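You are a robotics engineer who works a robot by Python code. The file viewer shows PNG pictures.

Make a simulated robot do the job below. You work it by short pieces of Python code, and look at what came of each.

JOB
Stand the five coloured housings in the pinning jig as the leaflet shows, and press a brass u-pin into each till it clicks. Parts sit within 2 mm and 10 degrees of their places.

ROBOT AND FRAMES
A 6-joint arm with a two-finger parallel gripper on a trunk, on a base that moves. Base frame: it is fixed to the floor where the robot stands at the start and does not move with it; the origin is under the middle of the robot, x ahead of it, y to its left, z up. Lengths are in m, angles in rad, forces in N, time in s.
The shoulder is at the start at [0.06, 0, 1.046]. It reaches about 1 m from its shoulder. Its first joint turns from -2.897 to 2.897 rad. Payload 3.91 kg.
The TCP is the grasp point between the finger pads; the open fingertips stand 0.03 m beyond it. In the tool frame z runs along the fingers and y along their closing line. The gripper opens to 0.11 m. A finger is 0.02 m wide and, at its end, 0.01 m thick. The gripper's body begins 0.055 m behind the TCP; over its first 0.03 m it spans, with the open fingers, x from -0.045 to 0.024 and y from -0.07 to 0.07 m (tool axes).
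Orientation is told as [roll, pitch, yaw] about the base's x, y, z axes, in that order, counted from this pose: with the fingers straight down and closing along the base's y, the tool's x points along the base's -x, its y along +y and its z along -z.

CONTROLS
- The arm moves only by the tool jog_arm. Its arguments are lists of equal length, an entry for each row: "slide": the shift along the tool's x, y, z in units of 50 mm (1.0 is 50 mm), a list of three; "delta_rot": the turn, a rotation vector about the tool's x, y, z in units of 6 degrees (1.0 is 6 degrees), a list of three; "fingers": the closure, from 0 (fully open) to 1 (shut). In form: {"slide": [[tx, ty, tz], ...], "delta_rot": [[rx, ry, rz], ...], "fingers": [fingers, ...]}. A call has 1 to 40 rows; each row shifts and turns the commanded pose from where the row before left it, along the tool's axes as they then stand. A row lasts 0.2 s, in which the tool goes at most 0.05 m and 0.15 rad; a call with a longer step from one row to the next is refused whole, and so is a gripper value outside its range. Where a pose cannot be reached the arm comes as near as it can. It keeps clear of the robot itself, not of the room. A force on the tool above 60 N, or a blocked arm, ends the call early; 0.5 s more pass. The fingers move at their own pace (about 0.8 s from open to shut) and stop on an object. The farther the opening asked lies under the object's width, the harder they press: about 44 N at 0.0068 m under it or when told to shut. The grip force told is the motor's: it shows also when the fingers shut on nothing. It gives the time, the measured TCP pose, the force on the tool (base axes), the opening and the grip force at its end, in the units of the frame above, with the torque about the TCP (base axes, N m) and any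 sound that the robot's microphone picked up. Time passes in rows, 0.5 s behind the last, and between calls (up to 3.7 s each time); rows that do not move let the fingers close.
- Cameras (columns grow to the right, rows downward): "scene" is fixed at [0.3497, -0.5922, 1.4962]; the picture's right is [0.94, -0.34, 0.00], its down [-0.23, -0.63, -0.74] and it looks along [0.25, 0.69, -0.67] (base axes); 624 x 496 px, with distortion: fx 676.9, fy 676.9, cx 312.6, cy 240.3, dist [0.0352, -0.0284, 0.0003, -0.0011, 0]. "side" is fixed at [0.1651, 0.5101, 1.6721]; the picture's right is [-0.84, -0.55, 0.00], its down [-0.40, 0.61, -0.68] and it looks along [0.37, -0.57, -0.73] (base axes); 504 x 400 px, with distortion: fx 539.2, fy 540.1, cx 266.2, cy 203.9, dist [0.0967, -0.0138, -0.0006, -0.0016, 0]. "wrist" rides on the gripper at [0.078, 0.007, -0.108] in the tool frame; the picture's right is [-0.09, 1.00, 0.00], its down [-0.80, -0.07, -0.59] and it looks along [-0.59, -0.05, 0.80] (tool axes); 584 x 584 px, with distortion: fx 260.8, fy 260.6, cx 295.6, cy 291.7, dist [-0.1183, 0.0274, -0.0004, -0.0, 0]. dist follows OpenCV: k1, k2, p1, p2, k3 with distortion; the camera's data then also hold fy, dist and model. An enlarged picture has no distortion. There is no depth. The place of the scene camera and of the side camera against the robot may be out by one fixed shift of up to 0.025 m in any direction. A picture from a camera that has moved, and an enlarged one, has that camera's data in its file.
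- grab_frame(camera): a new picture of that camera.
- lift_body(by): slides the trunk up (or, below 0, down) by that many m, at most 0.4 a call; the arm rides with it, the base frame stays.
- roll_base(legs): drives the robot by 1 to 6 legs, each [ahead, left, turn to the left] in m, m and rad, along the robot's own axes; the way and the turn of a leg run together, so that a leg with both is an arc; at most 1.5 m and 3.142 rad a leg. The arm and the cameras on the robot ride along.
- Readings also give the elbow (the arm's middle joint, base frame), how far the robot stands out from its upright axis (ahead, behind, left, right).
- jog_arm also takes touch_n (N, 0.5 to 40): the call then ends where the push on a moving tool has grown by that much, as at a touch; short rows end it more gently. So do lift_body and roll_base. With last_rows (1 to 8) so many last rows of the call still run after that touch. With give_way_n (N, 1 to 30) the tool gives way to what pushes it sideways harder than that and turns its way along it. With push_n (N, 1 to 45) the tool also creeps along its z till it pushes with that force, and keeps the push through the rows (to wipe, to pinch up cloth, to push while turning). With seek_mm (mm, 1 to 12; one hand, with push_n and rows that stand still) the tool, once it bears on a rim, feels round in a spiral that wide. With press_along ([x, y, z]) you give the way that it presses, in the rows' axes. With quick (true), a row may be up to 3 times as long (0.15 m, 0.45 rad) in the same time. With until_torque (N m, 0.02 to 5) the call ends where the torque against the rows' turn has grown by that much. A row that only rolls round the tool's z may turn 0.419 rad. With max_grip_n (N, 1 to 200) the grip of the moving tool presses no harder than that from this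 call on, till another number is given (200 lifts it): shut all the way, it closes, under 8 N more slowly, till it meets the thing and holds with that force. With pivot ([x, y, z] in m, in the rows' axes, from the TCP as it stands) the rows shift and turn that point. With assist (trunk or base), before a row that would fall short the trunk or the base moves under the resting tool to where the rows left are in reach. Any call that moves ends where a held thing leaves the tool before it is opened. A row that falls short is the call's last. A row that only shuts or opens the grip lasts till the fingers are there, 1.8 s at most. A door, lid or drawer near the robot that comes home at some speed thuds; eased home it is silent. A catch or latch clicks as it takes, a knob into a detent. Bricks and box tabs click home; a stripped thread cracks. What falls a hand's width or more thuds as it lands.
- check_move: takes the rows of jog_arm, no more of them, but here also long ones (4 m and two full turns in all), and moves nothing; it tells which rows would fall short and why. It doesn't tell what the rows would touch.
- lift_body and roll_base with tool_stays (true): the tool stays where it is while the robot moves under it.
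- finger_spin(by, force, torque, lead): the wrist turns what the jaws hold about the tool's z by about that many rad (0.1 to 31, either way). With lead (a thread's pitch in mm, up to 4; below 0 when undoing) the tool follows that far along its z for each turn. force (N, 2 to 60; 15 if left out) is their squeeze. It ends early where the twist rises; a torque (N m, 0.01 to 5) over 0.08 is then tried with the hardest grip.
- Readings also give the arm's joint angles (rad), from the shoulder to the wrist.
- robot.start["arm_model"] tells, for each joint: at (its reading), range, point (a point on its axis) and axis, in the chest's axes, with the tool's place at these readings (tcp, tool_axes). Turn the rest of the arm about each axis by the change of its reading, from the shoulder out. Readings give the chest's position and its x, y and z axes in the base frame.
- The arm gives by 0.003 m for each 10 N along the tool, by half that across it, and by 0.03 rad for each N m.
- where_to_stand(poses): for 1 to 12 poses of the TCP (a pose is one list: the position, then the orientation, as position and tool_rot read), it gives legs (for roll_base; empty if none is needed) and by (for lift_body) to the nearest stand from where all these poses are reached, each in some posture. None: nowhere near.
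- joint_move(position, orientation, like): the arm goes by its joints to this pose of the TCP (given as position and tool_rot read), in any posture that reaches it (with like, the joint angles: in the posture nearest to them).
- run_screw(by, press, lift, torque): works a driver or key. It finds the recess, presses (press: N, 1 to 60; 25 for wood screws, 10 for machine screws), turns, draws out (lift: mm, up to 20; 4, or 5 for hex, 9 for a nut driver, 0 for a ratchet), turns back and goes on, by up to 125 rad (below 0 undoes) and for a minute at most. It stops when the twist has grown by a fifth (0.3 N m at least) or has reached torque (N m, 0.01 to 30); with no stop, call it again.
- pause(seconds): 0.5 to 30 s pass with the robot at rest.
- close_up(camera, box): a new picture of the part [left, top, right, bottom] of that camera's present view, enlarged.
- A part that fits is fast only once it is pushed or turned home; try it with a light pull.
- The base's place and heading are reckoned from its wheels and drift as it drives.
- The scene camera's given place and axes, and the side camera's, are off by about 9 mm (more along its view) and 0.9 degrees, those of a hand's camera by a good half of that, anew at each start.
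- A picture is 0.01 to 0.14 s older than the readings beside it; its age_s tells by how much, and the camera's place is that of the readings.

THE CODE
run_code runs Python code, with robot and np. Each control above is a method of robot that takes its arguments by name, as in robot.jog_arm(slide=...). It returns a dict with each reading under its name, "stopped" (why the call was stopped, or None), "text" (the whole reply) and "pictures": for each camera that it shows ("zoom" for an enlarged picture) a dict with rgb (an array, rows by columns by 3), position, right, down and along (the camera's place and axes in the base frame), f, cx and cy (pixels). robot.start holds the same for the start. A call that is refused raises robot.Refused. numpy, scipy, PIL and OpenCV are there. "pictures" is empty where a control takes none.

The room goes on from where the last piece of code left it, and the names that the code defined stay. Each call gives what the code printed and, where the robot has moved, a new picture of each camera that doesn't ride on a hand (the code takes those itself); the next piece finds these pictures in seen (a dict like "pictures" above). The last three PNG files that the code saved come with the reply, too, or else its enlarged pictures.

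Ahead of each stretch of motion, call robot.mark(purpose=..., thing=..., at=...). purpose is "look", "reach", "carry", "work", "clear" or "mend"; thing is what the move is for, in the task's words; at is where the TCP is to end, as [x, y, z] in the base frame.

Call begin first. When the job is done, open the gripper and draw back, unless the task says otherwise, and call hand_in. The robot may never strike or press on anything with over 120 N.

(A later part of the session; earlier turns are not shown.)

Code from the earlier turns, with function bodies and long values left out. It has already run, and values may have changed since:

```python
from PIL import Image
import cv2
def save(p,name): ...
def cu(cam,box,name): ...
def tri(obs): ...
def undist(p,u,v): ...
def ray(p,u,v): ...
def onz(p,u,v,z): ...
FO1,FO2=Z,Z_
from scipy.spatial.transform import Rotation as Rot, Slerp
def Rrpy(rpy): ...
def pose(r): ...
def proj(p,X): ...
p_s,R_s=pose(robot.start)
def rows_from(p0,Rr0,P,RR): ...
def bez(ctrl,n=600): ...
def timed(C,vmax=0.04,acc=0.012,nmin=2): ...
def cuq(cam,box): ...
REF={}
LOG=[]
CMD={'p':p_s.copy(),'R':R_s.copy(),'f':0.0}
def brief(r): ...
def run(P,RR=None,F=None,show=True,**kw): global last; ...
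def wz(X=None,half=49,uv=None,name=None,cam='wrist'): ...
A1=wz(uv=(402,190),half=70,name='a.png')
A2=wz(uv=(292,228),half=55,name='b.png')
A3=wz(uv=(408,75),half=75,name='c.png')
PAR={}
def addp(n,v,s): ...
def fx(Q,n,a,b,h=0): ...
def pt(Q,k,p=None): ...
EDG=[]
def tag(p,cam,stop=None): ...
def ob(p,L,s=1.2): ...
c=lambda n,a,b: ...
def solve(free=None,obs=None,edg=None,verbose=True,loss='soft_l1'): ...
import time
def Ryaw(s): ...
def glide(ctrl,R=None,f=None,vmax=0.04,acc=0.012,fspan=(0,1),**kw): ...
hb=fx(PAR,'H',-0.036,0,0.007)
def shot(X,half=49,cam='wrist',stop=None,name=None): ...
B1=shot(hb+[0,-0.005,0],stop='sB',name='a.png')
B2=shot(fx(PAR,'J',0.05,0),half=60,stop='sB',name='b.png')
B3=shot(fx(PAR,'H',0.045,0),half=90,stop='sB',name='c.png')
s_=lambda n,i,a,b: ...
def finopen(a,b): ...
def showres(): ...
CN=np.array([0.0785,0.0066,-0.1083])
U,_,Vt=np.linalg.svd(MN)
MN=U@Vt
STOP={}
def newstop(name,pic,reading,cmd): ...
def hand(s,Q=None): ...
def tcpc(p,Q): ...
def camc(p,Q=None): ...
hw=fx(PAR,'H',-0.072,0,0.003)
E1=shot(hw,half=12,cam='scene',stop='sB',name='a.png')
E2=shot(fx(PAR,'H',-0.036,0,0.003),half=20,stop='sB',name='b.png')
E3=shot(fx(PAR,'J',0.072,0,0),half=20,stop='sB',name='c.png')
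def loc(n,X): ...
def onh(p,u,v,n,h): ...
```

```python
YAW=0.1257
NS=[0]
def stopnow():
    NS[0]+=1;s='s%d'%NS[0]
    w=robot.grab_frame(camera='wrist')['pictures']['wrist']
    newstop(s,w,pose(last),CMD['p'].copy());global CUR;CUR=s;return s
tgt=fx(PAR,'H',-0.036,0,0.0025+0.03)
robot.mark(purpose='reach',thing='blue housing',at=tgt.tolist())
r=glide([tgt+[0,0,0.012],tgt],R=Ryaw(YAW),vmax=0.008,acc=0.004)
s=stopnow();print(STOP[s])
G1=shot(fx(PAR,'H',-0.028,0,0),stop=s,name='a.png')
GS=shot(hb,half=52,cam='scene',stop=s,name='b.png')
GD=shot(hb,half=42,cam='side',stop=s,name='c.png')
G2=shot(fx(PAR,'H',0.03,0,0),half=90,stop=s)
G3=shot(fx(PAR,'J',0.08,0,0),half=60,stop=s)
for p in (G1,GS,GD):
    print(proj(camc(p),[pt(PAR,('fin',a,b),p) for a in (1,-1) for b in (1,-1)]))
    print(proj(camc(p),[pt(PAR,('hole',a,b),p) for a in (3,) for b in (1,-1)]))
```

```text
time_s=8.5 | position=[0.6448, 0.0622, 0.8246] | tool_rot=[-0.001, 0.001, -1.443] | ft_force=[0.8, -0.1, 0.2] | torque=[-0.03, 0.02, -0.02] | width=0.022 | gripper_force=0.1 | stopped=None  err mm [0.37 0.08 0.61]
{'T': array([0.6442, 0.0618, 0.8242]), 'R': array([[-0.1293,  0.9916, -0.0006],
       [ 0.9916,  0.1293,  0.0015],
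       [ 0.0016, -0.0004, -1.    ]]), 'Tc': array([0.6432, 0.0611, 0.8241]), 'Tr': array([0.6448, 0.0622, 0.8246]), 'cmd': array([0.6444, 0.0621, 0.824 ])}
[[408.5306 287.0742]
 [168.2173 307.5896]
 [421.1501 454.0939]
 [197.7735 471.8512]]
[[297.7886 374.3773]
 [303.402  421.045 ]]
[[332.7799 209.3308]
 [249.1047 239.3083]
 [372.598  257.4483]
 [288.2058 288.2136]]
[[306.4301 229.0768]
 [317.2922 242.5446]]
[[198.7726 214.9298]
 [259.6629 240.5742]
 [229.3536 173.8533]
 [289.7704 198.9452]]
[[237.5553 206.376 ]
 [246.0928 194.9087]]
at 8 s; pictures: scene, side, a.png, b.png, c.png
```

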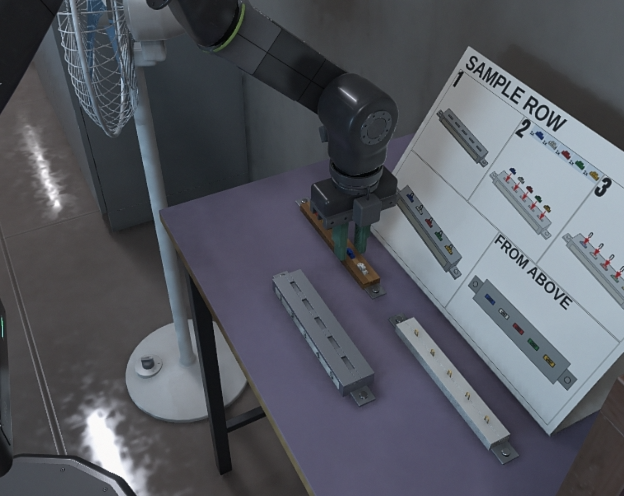

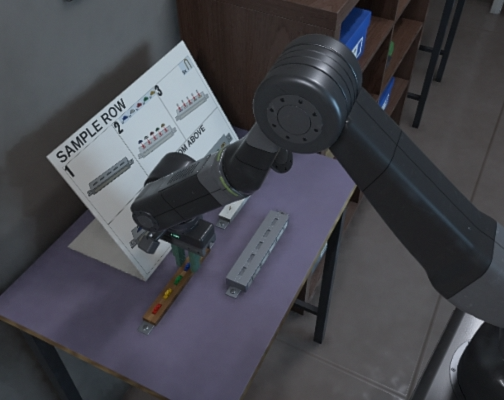

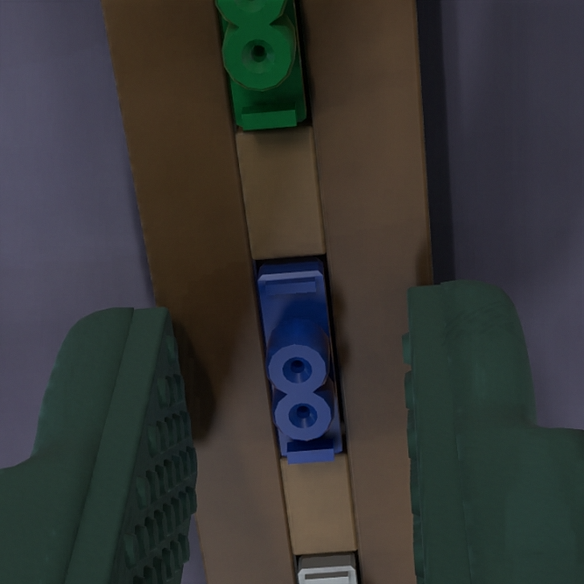

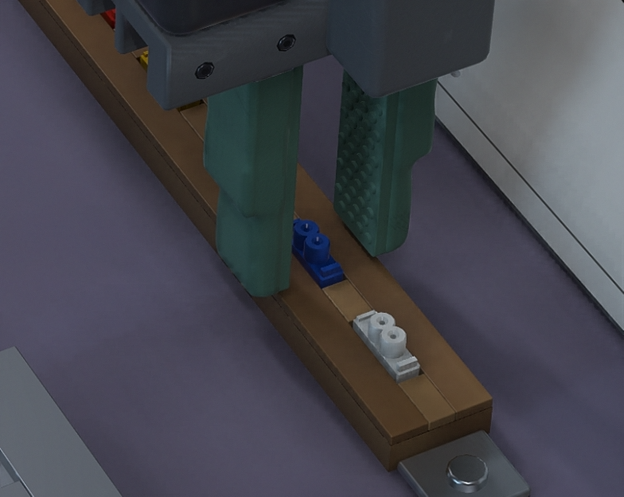

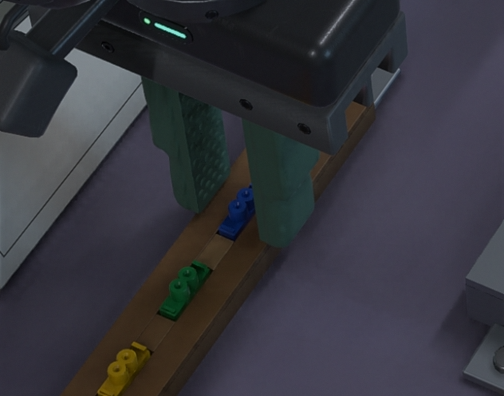

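```python
from scipy.ndimage import map_coordinates, gaussian_filter1d
def lerpk(ka,kb,t): return ('fn',lambda Q,p:pt(Q,ka,p)*(1-t)+pt(Q,kb,p)*t)
def segs(n,filled):
    L=[(c(n,1,-1),c(n,1,1)),(c(n,-1,-1),c(n,-1,1)),(c(n,1,1),c(n,-1,1)),(c(n,1,-1),c(n,-1,-1))]
    for b in (1,-1):
        L.append((('seam',n,1,b),s_(n,0,1,b)));L.append((s_(n,4,-1,b),('seam',n,-1,b)))
        for i in range(4): L.append((s_(n,i,-1,b),s_(n,i+1,1,b)))
        for i in range(5):
            if i not in filled: L.append((s_(n,i,1,b),s_(n,i,-1,b)))
            L.append((s_(n,i,b,-1),s_(n,i,b,1)))
    return L
FILL={'H':{0,1,2,3,4},'J':set(),'P':{0,1,2,3,4}};HELD=[None];PINNED=set()
def occmask(p,grow=7):
    q=camc(p);H,W=p['rgb'].shape[:2];m=np.zeros((H,W),np.uint8);m2=m.copy()
    def box(m,f,xs,ys,zs):
        X=np.array([f(x,y,z) for x in xs for y in ys for z in zs]);cv2.fillConvexPoly(m,cv2.convexHull(np.clip(proj(q,X),-2e4,2e4).astype(np.int32)),1)
    if p.get('stop'):
        T,R=hand(p['stop']);f=lambda x,y,z:T+R@np.array([x,y,z]);w=p['width']/2
        for sg in (1,-1):
            box(m,f,(-.0105,.0105),(sg*w,sg*(w+.0115)),(.03,-.055));box(m,f,(-.0115,.0115),(sg*w,sg*(w+.017)),(.003,-.055))
        box(m,f,(-.025,.025),(-.06,.06),(-.055,-.08))
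        if HELD[0]=='h': box(m,f,(-.011,.011),(-.0033,.0033),(.025,.036))
        if HELD[0]=='p': box(m,f,(-.0035,.0035),(-.0007,.0007),(.025,.045))
    for n in 'HJ':
        for i in FILL[n]:
            f=lambda x,y,z:fx(PAR,n,(2-i)*.036+x,y,z)
            box(m2,f,(-.0108,.0108),(-.0033,.0033),(0,.0017));box(m2,f,(-.0105,-.009),(-.0025,.0025),(0,.004));box(m2,f,(-.0055,.0055),(-.003,.003),(0,.0065))
            if n=='J' and i in PINNED: box(m2,f,(-.0035,.0035),(-.001,.001),(0,.016))
    for i in FILL['P']: box(m2,lambda x,y,z:fx(PAR,'P',(2-i)*.036+x,y,z),(-.0035,.0035),(-.001,.001),(0,.011))
    return cv2.dilate(m,np.ones((2*grow+1,2*grow+1),np.uint8))|cv2.dilate(m2,np.ones((5,5),np.uint8))
def measure(p,names,rng=18,win=3,sig=0.8):
    q=camc(p);img=np.sqrt(p['rgb'].astype(float)+8);H,W=img.shape[:2];m=occmask(p);items=[];ts=np.arange(-rng-8,rng+8.01,0.5)
    for n in names:
        for ka,kb in segs(n,FILL[n]):
            A,B=pt(PAR,ka,p),pt(PAR,kb,p);L=np.linalg.norm(B-A)
            if L<0.003: continue
            k=max(1,int(round(L/0.006)));e=np.linspace(0.0008/L,1-0.0008/L,k+1)
            for t0,t1 in zip(e[:-1],e[1:]):
                X=A+np.linspace(t0,t1,16)[:,None]*(B-A)
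                if ((X-q['position'])@q['along']).min()<0.02: continue
                uv=proj(q,X)
                if uv.min()<rng+2 or uv[:,0].max()>W-rng-2 or uv[:,1].max()>H-rng-2: continue
                if m[uv[:,1].astype(int),uv[:,0].astype(int)].any(): continue
                d=uv[-1]-uv[0];nn=np.array([-d[1],d[0]])/np.linalg.norm(d)
                G=uv[:,None,:]+ts[None,:,None]*nn
                pr=np.stack([map_coordinates(img[...,ch],[G[...,1],G[...,0]],order=1,mode='nearest').mean(0) for ch in range(3)])
                g=np.linalg.norm(gaussian_filter1d(pr,1.4,axis=1,order=1),axis=0)
                items.append((ka,kb,uv.mean(0),nn,g))
    if not items: return []
    sh=np.stack(np.meshgrid(np.arange(-rng,rng+.1,.5),np.arange(-rng,rng+.1,.5)),-1).reshape(-1,2);sc=-1e-4*(sh**2).sum(1)
    for ka,kb,uv,nn,g in items:
        gg=gaussian_filter1d(g,2.5);sc+=np.interp(sh@nn,ts,gg/(gg.max()+0.05))
    b=sh[np.argmax(sc)];out={}
    for ka,kb,uv,nn,g in items:
        t=b@nn
        for it in range(3):
            w=(np.abs(ts-t)<=win)*g**2;t=(w*ts).sum()/w.sum()
        if np.sqrt(w.max())<0.06 or abs(t-b@nn)>win+1.5: continue
        out.setdefault((ka,kb),[]).append(uv+t*nn)
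    return [(p,ka,kb,np.array(E),sig*max(1,np.sqrt(len(E)/2))) for (ka,kb),E in out.items()]
def overlay(p,names,name=None,ed=None,pts=(),sc=1):
    im=cv2.resize(np.ascontiguousarray(p['rgb']).astype(np.uint8),None,fx=sc,fy=sc,interpolation=cv2.INTER_CUBIC);q=camc(p)
    f=lambda uv:tuple(np.round(((np.array(uv)+.5)*sc-.5)*16).astype(int).tolist())
    for n in names:
        for i in range(5):
            for a in (1,-1):
                for b in (1,-1):
                    uv=proj(q,pt(PAR,s_(n,i,a,b)))[0]
                    if np.abs(uv).max()<2000: cv2.circle(im,f(uv),20,(255,255,0),-1,cv2.LINE_AA,4)
    for e in (ed or []):
        if e[0] is p:
            for uv in e[3]: cv2.circle(im,f(uv),20,(255,0,0),-1,cv2.LINE_AA,4)
    for X in pts: cv2.circle(im,f(proj(q,X)[0]),20,(255,0,255),-1,cv2.LINE_AA,4)
    if name: Image.fromarray(im).save(name)
    return im
ob(G1,[(('hole',3,1),297,370),(('hole',3,-1),303,416),(('hole',2,-1),258.5,53),(('fin',1,-1),168,307),(('fin',1,1),408,286.5)],1)
ob(GS,[(('fin',1,1),335,210),(('fin',-1,1),375,257),(('fin',-1,-1),290,287)],1.5)
EDG.clear()
for p in (A1,A2,A3,B1,B2,B3,G1,G2,G3): EDG+=measure(p,'JH')
for k in ('sc_j1','sc_j2','sc_h1','sc_h2','sd_j1','sd_j2','sd_h1','sd_h2'): EDG+=measure(REF[k],'JH',rng=4,win=2,sig=0.7)
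print(len(EDG));t0=time.time()
S=solve();print(time.time()-t0)
overlay(G1,'H','a.png',EDG);overlay(B2,'J','b.png',EDG);overlay(REF['sc_j2'],'J','c.png',EDG)
def tip(s): 
    T,R=hand(s);return T+R@[0,0,0.03]
print('tip in H',loc('H',tip(s))*1000, 'hand-cmd',[(k,(hand(k)[0]-STOP[k]['cmd'])*1000) for k in ('sA','sB',s)])
```

```text
245
rms 0.4484463449015849 1374
c_wrist [ 5.98  0.92  3.28 -3.28 -2.78  2.53] +- [0.3  0.28 0.57 1.17 2.01 1.82]
c_scene [-15.6   12.35  12.31  -7.43  13.76  -5.26] +- [1.85 1.18 3.08 1.14 1.9  2.04]
c_side [ -5.93  14.23   2.42   2.13   3.77 -10.41] +- [2.35 1.73 3.34 1.49 2.23 1.85]
J [553.25 -53.82 801.19 126.79] +- [0.41 0.47 0.45 2.24]
H [639.73  98.23 791.32 126.69] +- [0.22 0.26 0.45 2.22]
P [ 675.02 -179.35  793.11  125.11] +- [0.64 0.83 0.56 2.89]
dJ [99.81 21.83 11.05  3.56] +- [0.32 0.08 0.05 0.02]
dH [97.92 13.96 11.53  3.63] +- [0.31 0.05 0.05 0.02]
dP [97.85 13.9   4.    1.  ] +- [ 0.38  0.16 10.   10.  ]
pitch [35.99] +- [0.12]
fin [ 9.58  0.85 29.99] +- [0.11 0.06 0.3 ]
hole [2.65 6.41] +- [0.04 0.13]
oH0 [0.14 0.04 3.2 ] +- [ 0.09  0.1  17.67]
oH1 [0.   0.04 3.04] +- [ 0.09  0.1  17.88]
oH2 [ 0.17  0.13 -2.38] +- [ 0.09  0.08 17.76]
oH3 [-0.07  0.04 -0.44] +- [ 0.09  0.05 13.89]
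oH4 [-0.07  0.01 -1.69] +- [ 0.11  0.08 16.8 ]
wopen [110.12] +- [0.39]
s0 [ 0.  0.  0. -0.  0.  0.] +- [0.5 0.5 0.5 1.  1.  1. ]
sA [-0.14  0.66  0.09 -0.05 -0.4   0.5 ] +- [0.41 0.36 0.43 0.89 0.94 0.69]
sB [ 0.05 -0.06 -0.32  0.13  0.53 -0.02] +- [0.21 0.22 0.26 0.89 0.9  0.66]
s1 [ 0.   -0.13  0.28 -0.22  0.26 -0.19] +- [0.21 0.22 0.29 0.93 0.87 0.68]
6.6933557987213135
tip in H [-36.7917  -0.2467   3.1879] hand-cmd [('sA', array([-0.7648,  0.3165,  0.1925])), ('sB', array([-0.3536,  0.0399,  0.7412])), ('s1', array([-0.2686, -0.4547,  0.5134]))]
at 8 s; pictures: a.png, b.png, c.png
```

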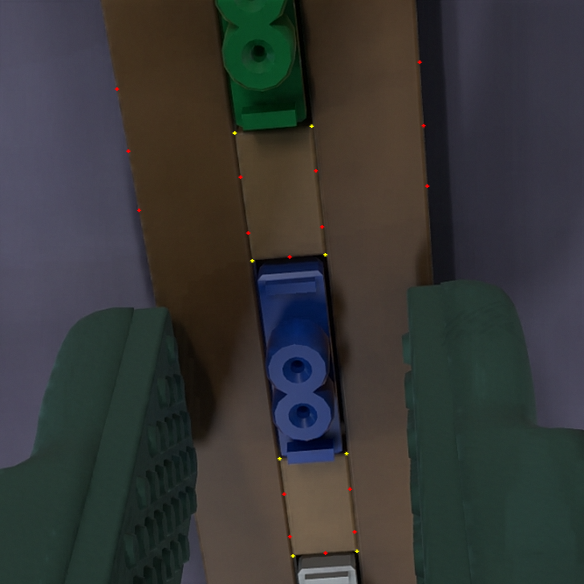

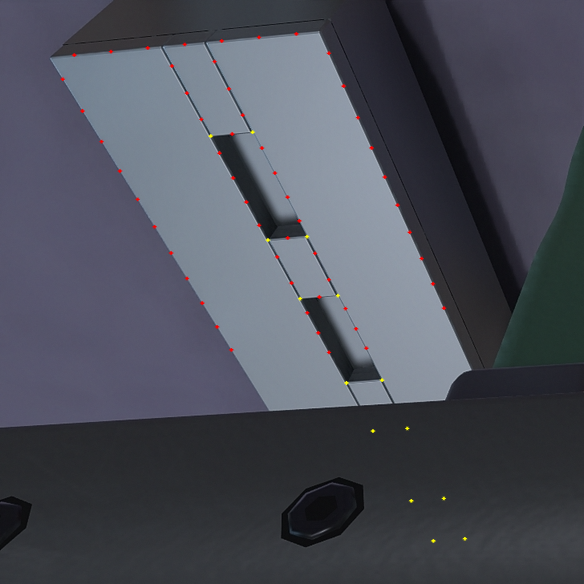

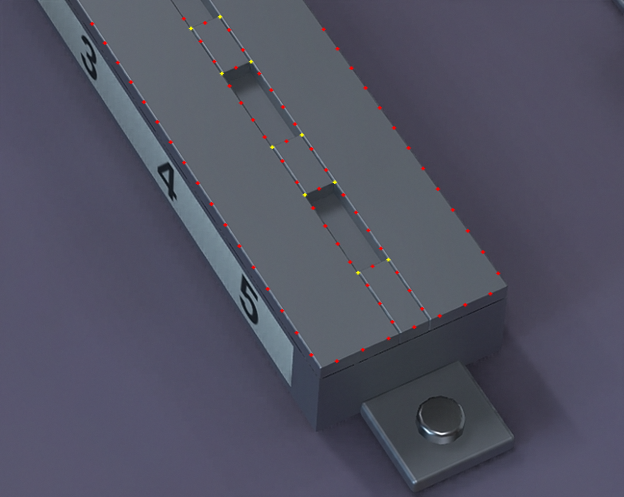

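```python
def dv(n,a,b,h): return fx(PAR,n,a/1000,b/1000,h/1000)-fx(PAR,n,0,0,0)
def locate(n,name=None,keep=True,extra=()):
    s=stopnow();a=loc(n,tip(s))[0]
    ps=[shot(tip(s)+dv(n,5,0,-3),stop=s)]
    if a<0.06: ps.append(shot(fx(PAR,n,min(a+0.05,0.075),0,0),half=75,stop=s))
    ps.append(shot(fx(PAR,n,a+0.003,0,0),half=70,stop=s))
    for X in extra: ps.append(shot(X,half=65,stop=s))
    names='JHP' if 'Pok' in globals() else 'JH'
    for rng in (18,4):
        ed=[]
        for p in ps: ed+=measure(p,names,rng=rng)
        S=solve([s],[],ed,verbose=False)
    if keep: EDG.extend(ed)
    T,R=hand(s)
    print(s,'n',len(S.fun),'rms %.2f'%np.sqrt(np.mean(S.fun**2)),'tip in',n,np.round(loc(n,tip(s))*1000,2),'hand-cmd',np.round((loc(n,T)-loc(n,CMD['p']))*1000,2),'rot',np.round(Rot.from_matrix(R@Ryaw(PAR[n][3]).T).as_rotvec()*1000,1))
    if name: overlay(ps[0],n,name,ed)
    STOP[s]['pics']=ps;STOP[s]['ed']=ed
    return s,ps
t=CMD['p']+dv('H',0.4,0.25,-0.8)
r=run([t,t,t],F=[0.85,1,1],max_grip_n=25)
print(r['text'])
s,ps=locate('H','a.png')
GS=shot(hb,half=26,cam='scene',stop=s,name='b.png')
```

```text
time_s=10.4 | position=[0.6434, 0.0627, 0.8244] | tool_rot=[-0.006, -0.002, -1.44] | ft_force=[-0.3, -0.4, 1.2] | torque=[0.01, -0.02, -0.03] | width=0.0055 | gripper_force=26.9 | stopped=None  err mm [-1.22  0.15  1.21]
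time_s: 10.4
position: [0.6434, 0.0627, 0.8244]
tool_rot: [-0.006, -0.002, -1.44]
ft_force: [-0.3, -0.4, 1.2]
mean force: [0.02, 0.08, 0.56]
torque: [0.01, -0.02, -0.03]
width: 0.0055
gripper_force: 26.9
joint angles: [-0.218, 1.042, 0.0, 1.253, 0.0, 0.85, 1.658]
elbow: [0.399, 0.0753, 1.3084]
joints allow a turn about the tool's z of: [1.222, -4.538]
trunk travel left (down, up): [-0.461, 0.079]
robot x, y, heading: [0.0027, -0.0005, 0.002]
stands out: [0.703, 0.28, 0.28, 0.28]
chest position: [0.0011, -0.0002, 1.046]
chest axes: [[1.0, 0.0, -0.0018], [0.0, 1.0, -0.0004], [0.0018, 0.0004, 1.0]]
s2 n 64 rms 0.79 tip in H [-35.77  -0.2    2.17] hand-cmd [ 0.25 -0.39  0.3 ] rot [-1.   5.1  4.8]
at 10 s; pictures: scene, side, a.png, b.png
```

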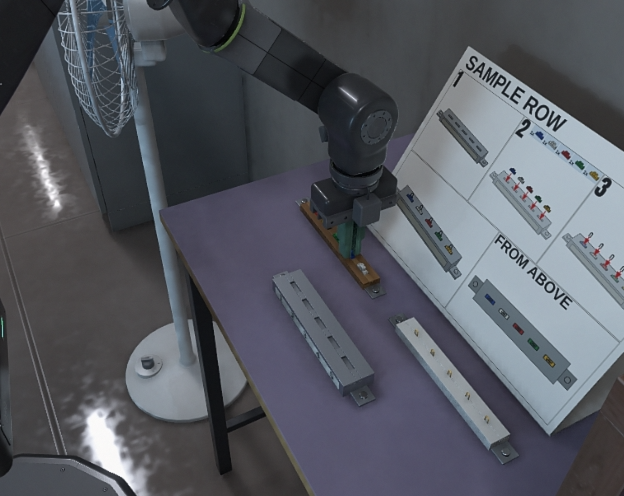

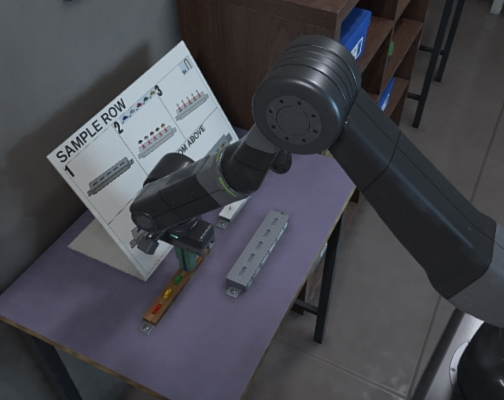

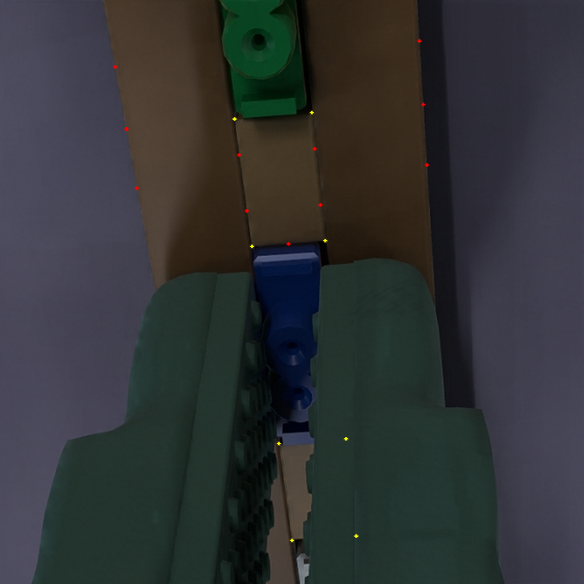

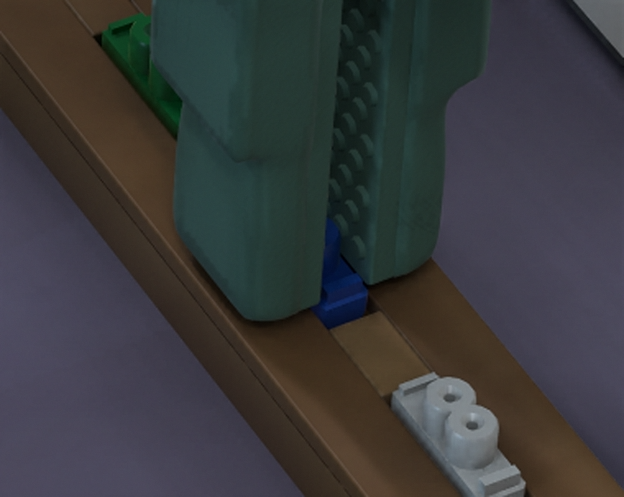

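```python
def newstop(name,pic,reading,cmd,Rcmd=None):
    M=np.c_[pic['right'],pic['down'],pic['along']];U,_,Vt=np.linalg.svd(M);Rc=U@Vt@MN.T
    Rcmd=CMD['R'] if Rcmd is None else Rcmd
    R=Rot.from_matrix([Rc,reading[1],Rcmd]).mean(weights=[1,.7,1.5]).as_matrix();Tc=np.array(pic['position'])-R@CN
    Ts=[Tc,reading[0]]+([cmd] if cmd is not None else [])
    STOP[name]=dict(STOP.get(name,{}),T=np.mean(Ts,axis=0),R=R,Tc=Tc,Tr=reading[0],cmd=cmd,Rc=Rc,Rr=reading[1],Rcmd=Rcmd)
    PAR.pop(name,None);addp(name,[0]*6,[.0005]*3+[.0015]*3)
newstop(s,ps[0],pose(last),CMD['p'].copy())
S=solve([s],[],STOP[s]['ed']);print(loc('H',tip(s))*1000)
for k in('Rc','Rr'):print(Rot.from_matrix(STOP[s][k]@CMD['R'].T).as_rotvec()*1000)
def arc(tgt,ztop,up=0.012,**kw):
    p=CMD['p'];a=p.copy();a[2]=ztop;b=np.array(tgt);b=b.copy();b[2]=ztop
    return glide([p+[0,0,up],a,b,np.array(tgt)+[0,0,min(up,(ztop-tgt[2])*0.5)],tgt],**kw)
FILL['H'].discard(3);HELD[0]='h'
tgt=fx(PAR,'J',0.0723,0.0003,0.03+0.0075)
robot.mark(purpose='carry',thing='blue housing',at=fx(PAR,'J',0.072,0,0.0315).tolist())
r=arc(tgt,PAR['J'][2]+0.03+0.028,R=Ryaw(0.126),vmax=0.025,acc=0.007)
s,ps=locate('J','a.png',extra=[fx(PAR,'H',-0.04,0,0)])
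GS=shot(fx(PAR,'J',0.072,0,0.003),half=26,cam='scene',stop=s,name='b.png')
GD=shot(fx(PAR,'J',0.072,0,0.003),half=21,cam='side',stop=s,name='c.png')
```

```text
rms 0.7925713737533098 64
s2 [ 0.18  0.59 -0.24  0.43  0.33  3.07] +- [0.07 0.12 0.23 1.52 1.51 1.23]
[-35.7719  -0.2094   2.1518]
[0.2517 4.4234 4.9219]
[-2.751   5.6949  5.0903]
time_s=12.7 | position=[0.5422, 0.017, 0.839] | tool_rot=[-0.006, -0.002, -1.442] | ft_force=[0.4, 0.8, 1.0] | torque=[-0.01, -0.03, 0.0] | width=0.0055 | gripper_force=26.6 | stopped=None  err mm [-2.2  -0.94  0.31]
s3 n 97 rms 0.78 tip in J [71.91 -0.86  7.18] hand-cmd [-0.39 -1.1  -0.32] rot [-0.2  2.1  4.1]
at 13 s; pictures: scene, side, a.png, b.png, c.png
```

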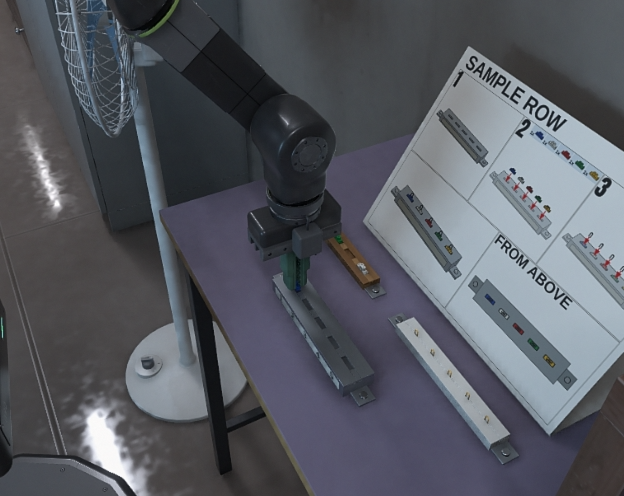

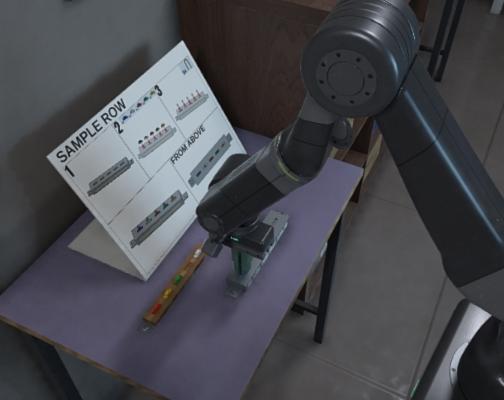

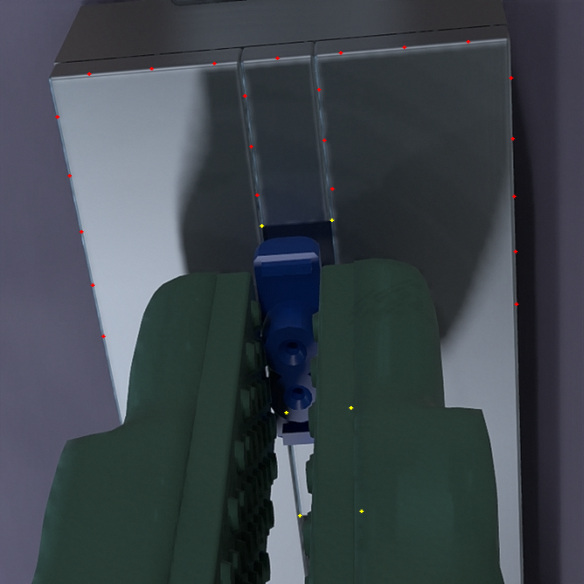

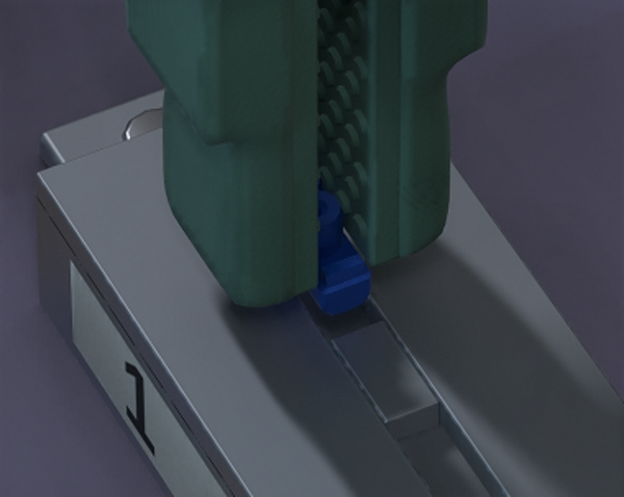

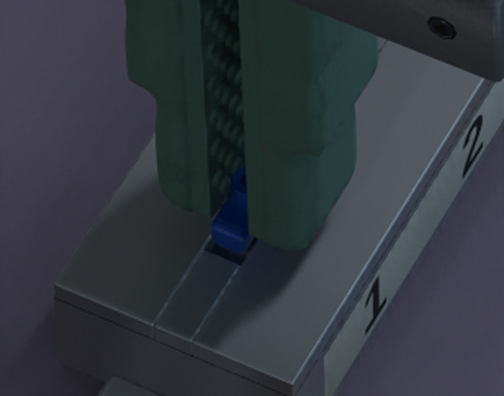

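```python
t=CMD['p']+dv('J',0.39,0.86,-1.0)
r=run([t])
s,ps=locate('J','a.png',extra=[fx(PAR,'H',-0.04,0,0)])
```

```text
time_s=13.2 | position=[0.5449, 0.0175, 0.8381] | tool_rot=[-0.006, -0.002, -1.442] | ft_force=[0.0, -0.2, 0.3] | torque=[-0.02, -0.01, 0.0] | width=0.0055 | gripper_force=27.3 | stopped=None  err mm [-0.31 -0.93  0.41]
s4 n 94 rms 0.69 tip in J [72.86  0.32  6.63] hand-cmd [ 0.17 -0.76  0.13] rot [-0.2  2.7  4.1]
at 13 s; pictures: scene, side, a.png
```

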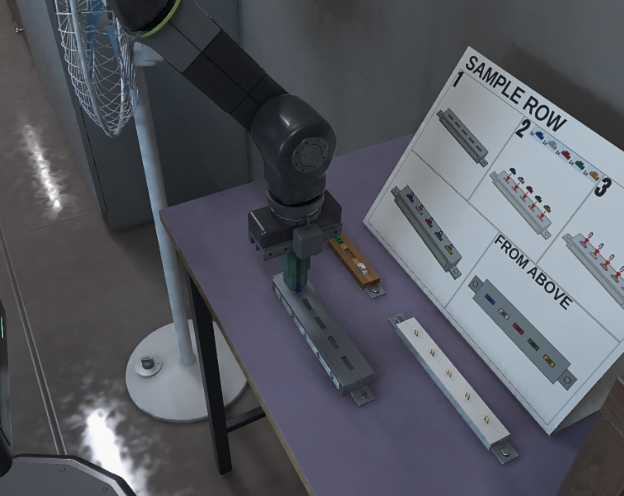

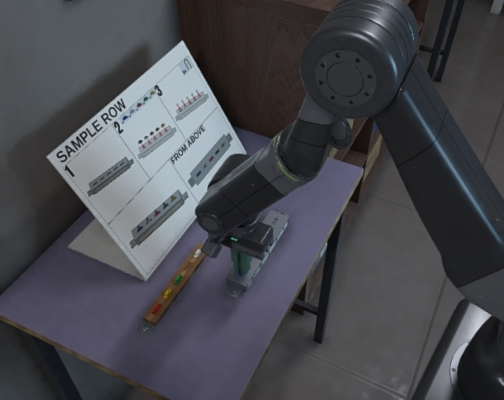

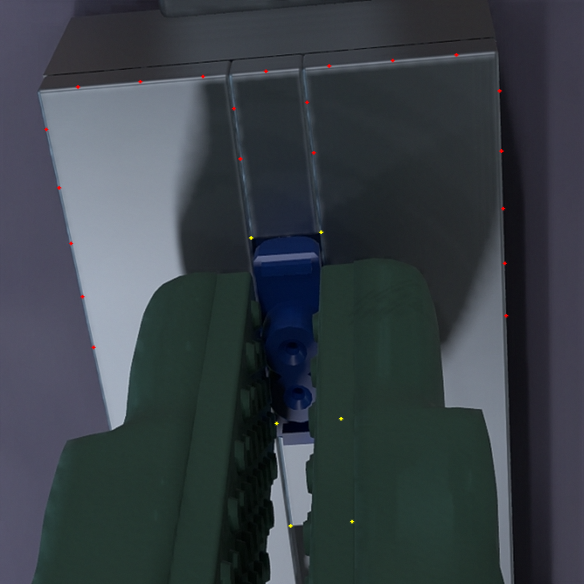

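```python
s,ps=locate('J',None,extra=[fx(PAR,'H',-0.04,0,0)],keep=False)
print(STOP[s]['Tc'],STOP['s4']['Tc'])
print(last['text'])
for cm,rr in LOG: print(rr['time_s'],rr['joint angles'],rr['chest position'],rr['chest axes'][2])
```

```text
s5 n 94 rms 0.68 tip in J [72.86  0.33  6.63] hand-cmd [ 0.17 -0.75  0.13] rot [-0.3  2.8  4.1]
[0.5444 0.0178 0.8388] [0.5444 0.0178 0.8388]
time_s: 13.2
position: [0.5449, 0.0175, 0.8381]
tool_rot: [-0.006, -0.002, -1.442]
ft_force: [0.0, -0.2, 0.3]
torque: [-0.02, -0.01, 0.0]
width: 0.0055
gripper_force: 27.3
joint angles: [-0.171, 0.878, 0.0, 1.604, 0.0, 0.663, 1.613]
elbow: [0.3554, 0.0508, 1.3585]
joints allow a turn about the tool's z of: [1.396, -4.538]
trunk travel left (down, up): [-0.461, 0.079]
robot x, y, heading: [0.0027, -0.0005, 0.002]
stands out: [0.604, 0.28, 0.28, 0.28]
chest position: [0.0008, -0.0003, 1.046]
chest axes: [[1.0, 0.0, -0.0015], [0.0, 1.0, -0.0003], [0.0015, 0.0003, 1.0]]
4.8 [-0.265, 0.607, 0.0, 1.588, -0.002, 0.944, 1.709] [0.0006, 0.001, 1.0455] [0.0011, 0.0004, 1.0]
6.8 [-0.211, 0.993, 0.0, 1.264, 0.002, 0.881, 1.669] [0.0011, -0.0002, 1.046] [0.0017, 0.0004, 1.0]
8.5 [-0.215, 1.038, 0.0, 1.257, 0.002, 0.845, 1.655] [0.0012, -0.0002, 1.046] [0.0018, 0.0004, 1.0]
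10.4 [-0.218, 1.042, 0.0, 1.253, 0.0, 0.85, 1.658] [0.0011, -0.0002, 1.046] [0.0018, 0.0004, 1.0]
12.7 [-0.169, 0.874, 0.0, 1.609, 0.0, 0.661, 1.611] [0.0008, -0.0003, 1.046] [0.0015, 0.0003, 1.0]
13.2 [-0.171, 0.878, 0.0, 1.604, 0.0, 0.663, 1.613] [0.0008, -0.0003, 1.046] [0.0015, 0.0003, 1.0]
at 13 s; pictures: 122_zoom.png, 124_zoom.png, 126_zoom.png
```

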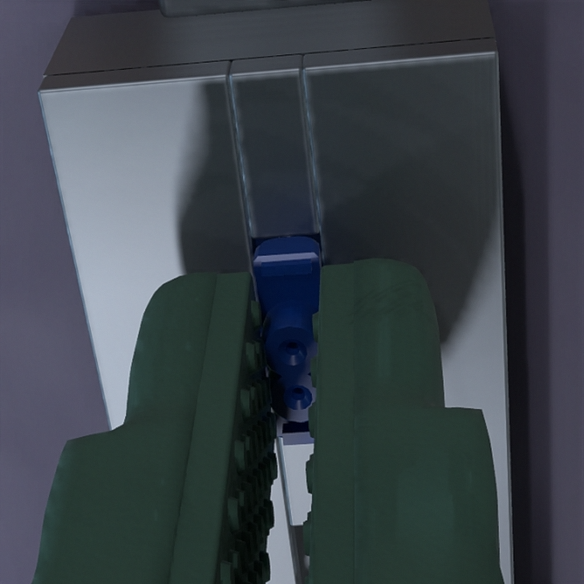

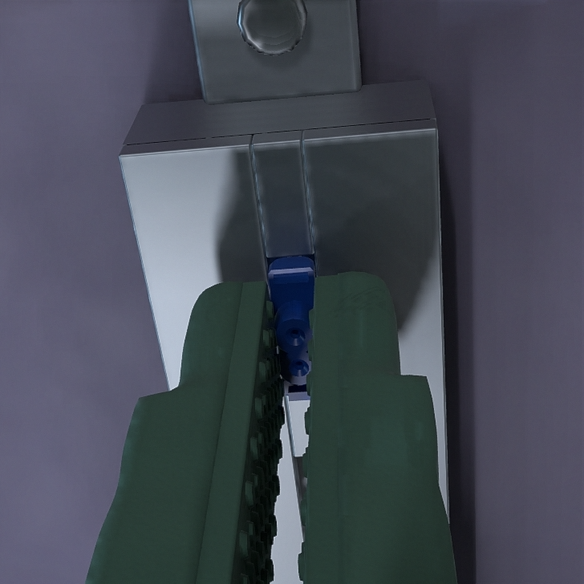

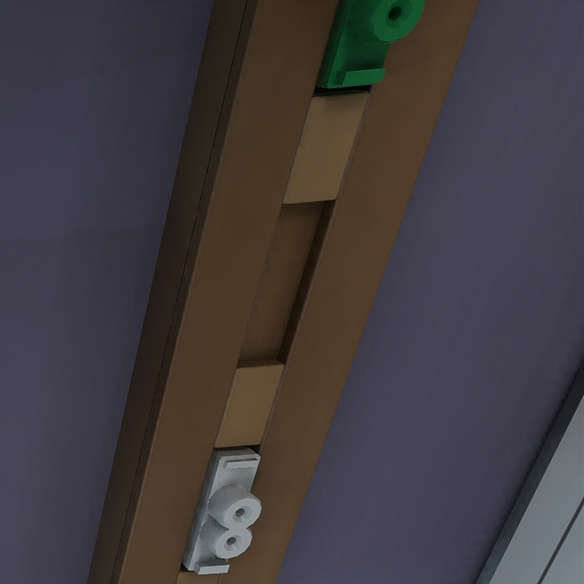

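```python
t=CMD['p']+dv('J',-0.45,-0.25,-0.5)
P=[t]+[t+dv('J',0,0,-d) for d in (1,2,3,3.8,4.4,5.0,5.4)]
r=run(P,touch_n=3)
print(r['text'][:400])
s,ps=locate('J','a.png',extra=[fx(PAR,'H',-0.04,0,0)])
GS=shot(fx(PAR,'J',0.072,0,0.003),half=26,cam='scene',stop=s,name='b.png')
```

```text
time_s=15.4 | position=[0.5442, 0.0168, 0.8324] | tool_rot=[-0.004, -0.002, -1.44] | ft_force=[-0.4, -0.3, 1.4] | torque=[-0.01, -0.02, 0.05] | width=0.0055 | gripper_force=26.3 | stopped=stopped in row 8: the force on the tool changed by as much as was asked; the commanded pose now lies on the row's line, as far along as the tool got  err mm [-0.82 -1.16  0.61]
time_s: 15.4
position: [0.5442, 0.0168, 0.8324]
tool_rot: [-0.004, -0.002, -1.44]
ft_force: [-0.4, -0.3, 1.4]
torque: [-0.01, -0.02, 0.05]
width: 0.0055
gripper_force: 26.3
joint angles: [-0.169, 0.888, 0.0, 1.606, 0.0, 0.651, 1.609]
elbow: [0.3544, 0.05, 1.3574]
joints allow a turn about the tool's z of: [1.396, -4.538]
trunk travel left (down, up): [-0.461, 0.079]
robot x, y, heading: [0.0027, -
s6 n 94 rms 0.67 tip in J [71.93 -0.27  1.35] hand-cmd [-0.33 -1.13  0.75] rot [0.6 1.8 4.3]
at 15 s; pictures: scene, side, a.png, b.png
```

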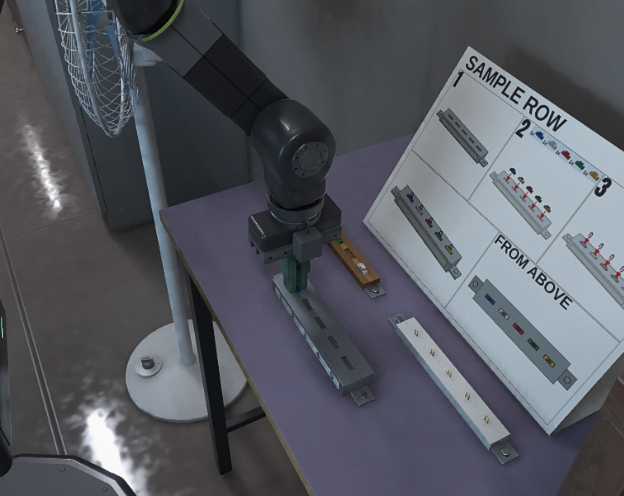

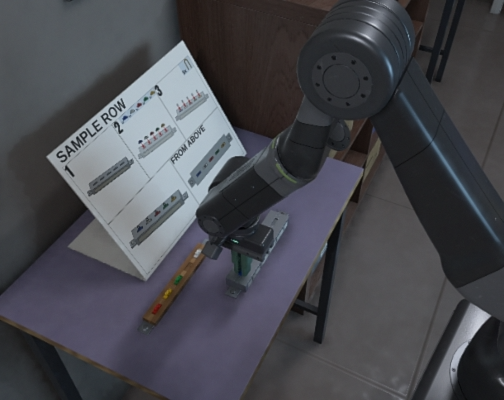

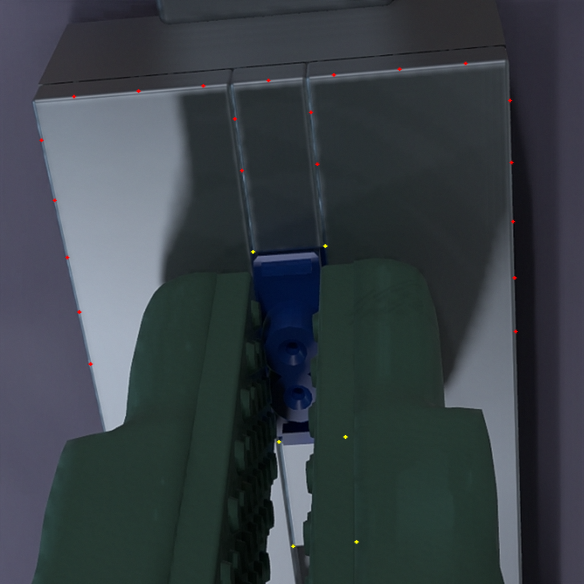

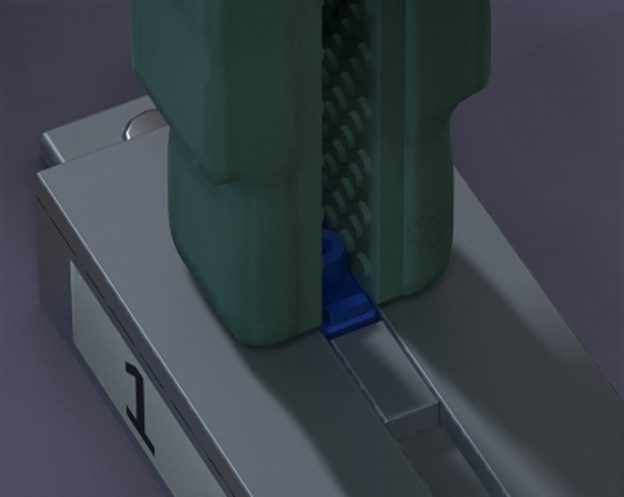

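```python
CMD['p']=CMD['p']+[0,0,0.0005]
FOPEN=0.84
def release(thing,lift=0.014):
    robot.mark(purpose='clear',thing=thing,at=(CMD['p']+[0,0,lift]).tolist())
    p=CMD['p'];P,u=timed(bez([p,p+[0,0,lift]]),0.02,0.006)
    r=run(np.r_[[p],P],F=FOPEN);HELD[0]=None;return r
release('blue housing');FILL['J'].add(0)
s,ps=locate('J','a.png',extra=[fx(PAR,'H',-0.04,0,0)])
SEAT={0:(s,shot(fx(PAR,'J',0.072,0,0.003),half=20,stop=s,name='b.png'))}
def reach_h(i,thing,off):
    tgt=fx(PAR,'H',(2-i)*0.036,0,0.03+0.0022)-dv('H',*off)
    robot.mark(purpose='reach',thing=thing,at=tgt.tolist())
    p=CMD['p'];zt=PAR['J'][2]+0.03+0.028;a=p.copy();a[2]=zt;b=tgt.copy();b[2]=zt
    return glide([a,b,tgt+[0,0,0.014],tgt],vmax=0.025,acc=0.007)
reach_h(4,'white housing',(0,-0.4,0.3))
s,ps=locate('H','c.png',extra=[fx(PAR,'J',0.07,0,0)])
```

```text
time_s=17.1 | position=[0.5439, 0.0159, 0.8472] | tool_rot=[0.002, -0.005, -1.441] | ft_force=[-0.4, 0.0, 0.4] | torque=[0.02, 0.01, 0.02] | width=0.0171 | gripper_force=0.1 | stopped=None  err mm [-1.12 -2.06  0.91]
s7 n 115 rms 0.85 tip in J [71.81 -0.09 15.43] hand-cmd [-0.38 -1.07  0.33] rot [-1.5 -2.6  4.8]
time_s=19.3 | position=[0.6477, 0.0272, 0.8234] | tool_rot=[0.002, -0.005, -1.441] | ft_force=[-0.1, -0.5, 0.0] | torque=[-0.01, 0.0, -0.01] | width=0.0171 | gripper_force=0.1 | stopped=None  err mm [-1.52  0.34  0.18]
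s8 n 144 rms 0.71 tip in H [-71.81  -0.84   2.13] hand-cmd [ 0.27 -1.3   0.23] rot [-2.6 -2.4  4. ]
at 19 s; pictures: scene, side, a.png, b.png, c.png
```

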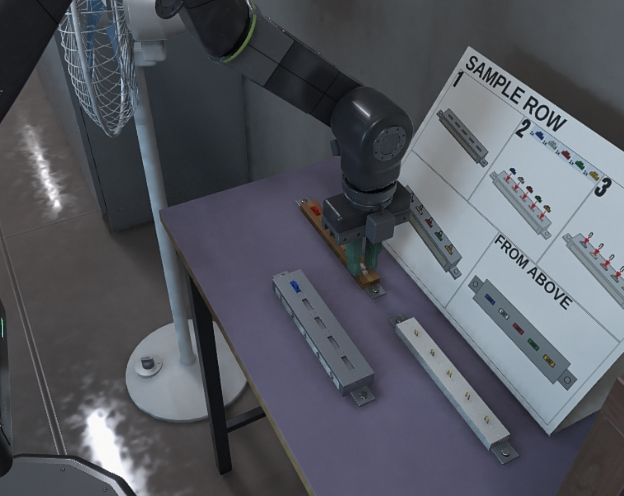

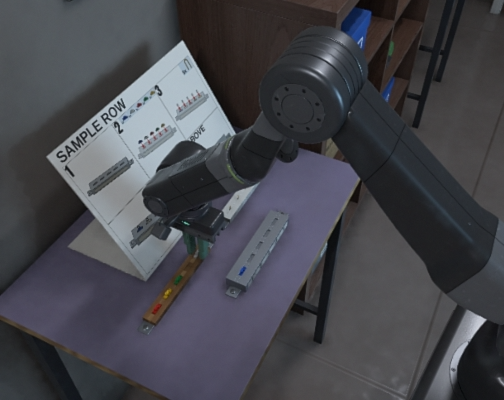

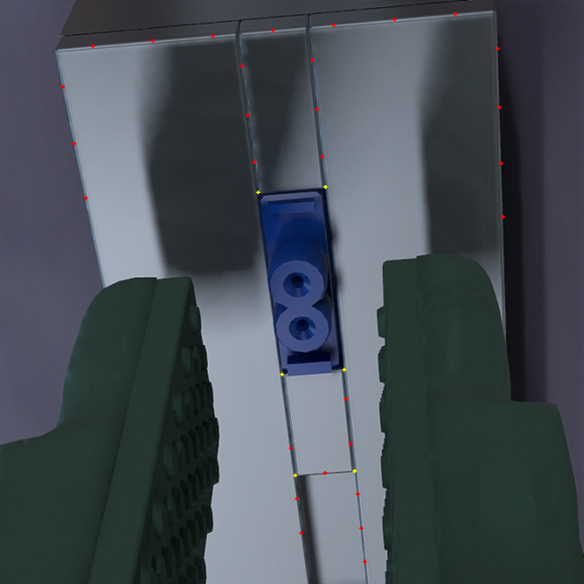

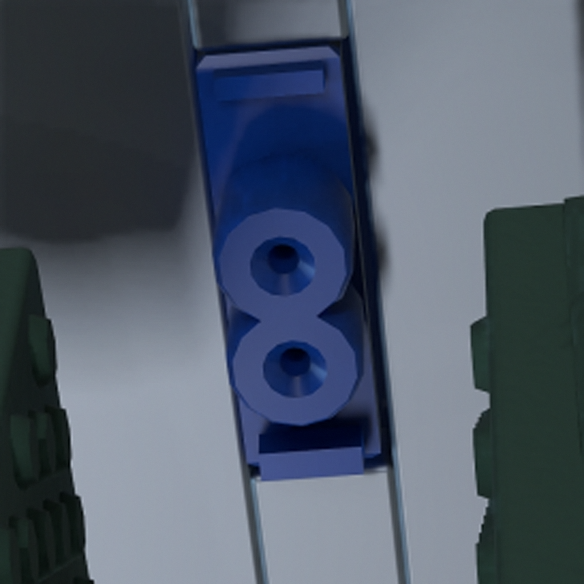

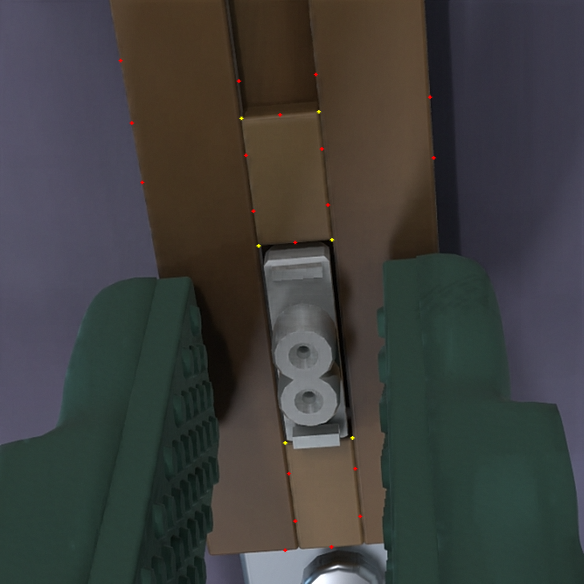

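```python
def offs(s,n): return (loc(n,hand(s)[0])-loc(n,STOP[s]['cmd']))*1000
def grab_h(i,s):
    e=np.array([(2-i)*36,0,2.3])-loc('H',tip(s))*1000
    t=CMD['p']+dv('H',*(e*[0.7,0.9,0.8]))
    r=run([t,t,t],F=[0.88,1,1],max_grip_n=25)
    HELD[0]='h'
    s,ps=locate('H','a.png',extra=[fx(PAR,'J',0.07,0,0)] if i>=2 else [])
    FILL['H'].discard(i)
    return s
def carry_h(i,j,thing,s):
    global INH
    INH=loc('H',tip(s))*1000-[(2-i)*36,0,0]
    o=offs(s,'H')
    tgt=fx(PAR,'J',(2-j)*0.036,0,0.03)+dv('J',INH[0]-o[0]*.5,-o[1],INH[2]+4.8-o[2]*.5)
    robot.mark(purpose='carry',thing=thing,at=fx(PAR,'J',(2-j)*0.036,0,0.0315).tolist())
    r=arc(tgt,PAR['J'][2]+0.03+0.030,vmax=0.03,acc=0.007)
    s,ps=locate('J','b.png',extra=[fx(PAR,'H',-0.06,0,0)])
    print('need',np.array([(2-j)*36+INH[0],0,INH[2]-0.8])-loc('J',tip(s))*1000)
    return s
s=grab_h(4,s)
assert 0.005<last['width']<0.007
s=carry_h(4,1,'white housing',s)
```

```text
time_s=21.2 | position=[0.6491, 0.0272, 0.8234] | tool_rot=[0.001, 0.001, -1.45] | ft_force=[-0.2, 0.1, -0.2] | torque=[0.01, 0.02, 0.02] | width=0.0055 | gripper_force=26.7 | stopped=None  err mm [-0.89  0.38  0.05]
s9 n 127 rms 0.58 tip in H [-72.32  -0.18   2.64] hand-cmd [-0.19 -1.34  0.61] rot [ 0.1 -0.1 -4.3]
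time_s=23.6 | position=[0.5489, -0.0182, 0.8382] | tool_rot=[0.001, 0.001, -1.45] | ft_force=[-0.5, 0.1, 0.0] | torque=[-0.01, -0.02, 0.0] | width=0.0055 | gripper_force=27.3 | stopped=None  err mm [-1.15 -0.04 -0.13]
s10 n 127 rms 0.66 tip in J [36.11  0.52  6.92] hand-cmd [ 0.31 -0.88 -0.22] rot [ 1.2 -1.8 -4.3]
need [-0.4312 -0.5194 -5.0716]
at 24 s; pictures: scene, side, a.png, b.png
```

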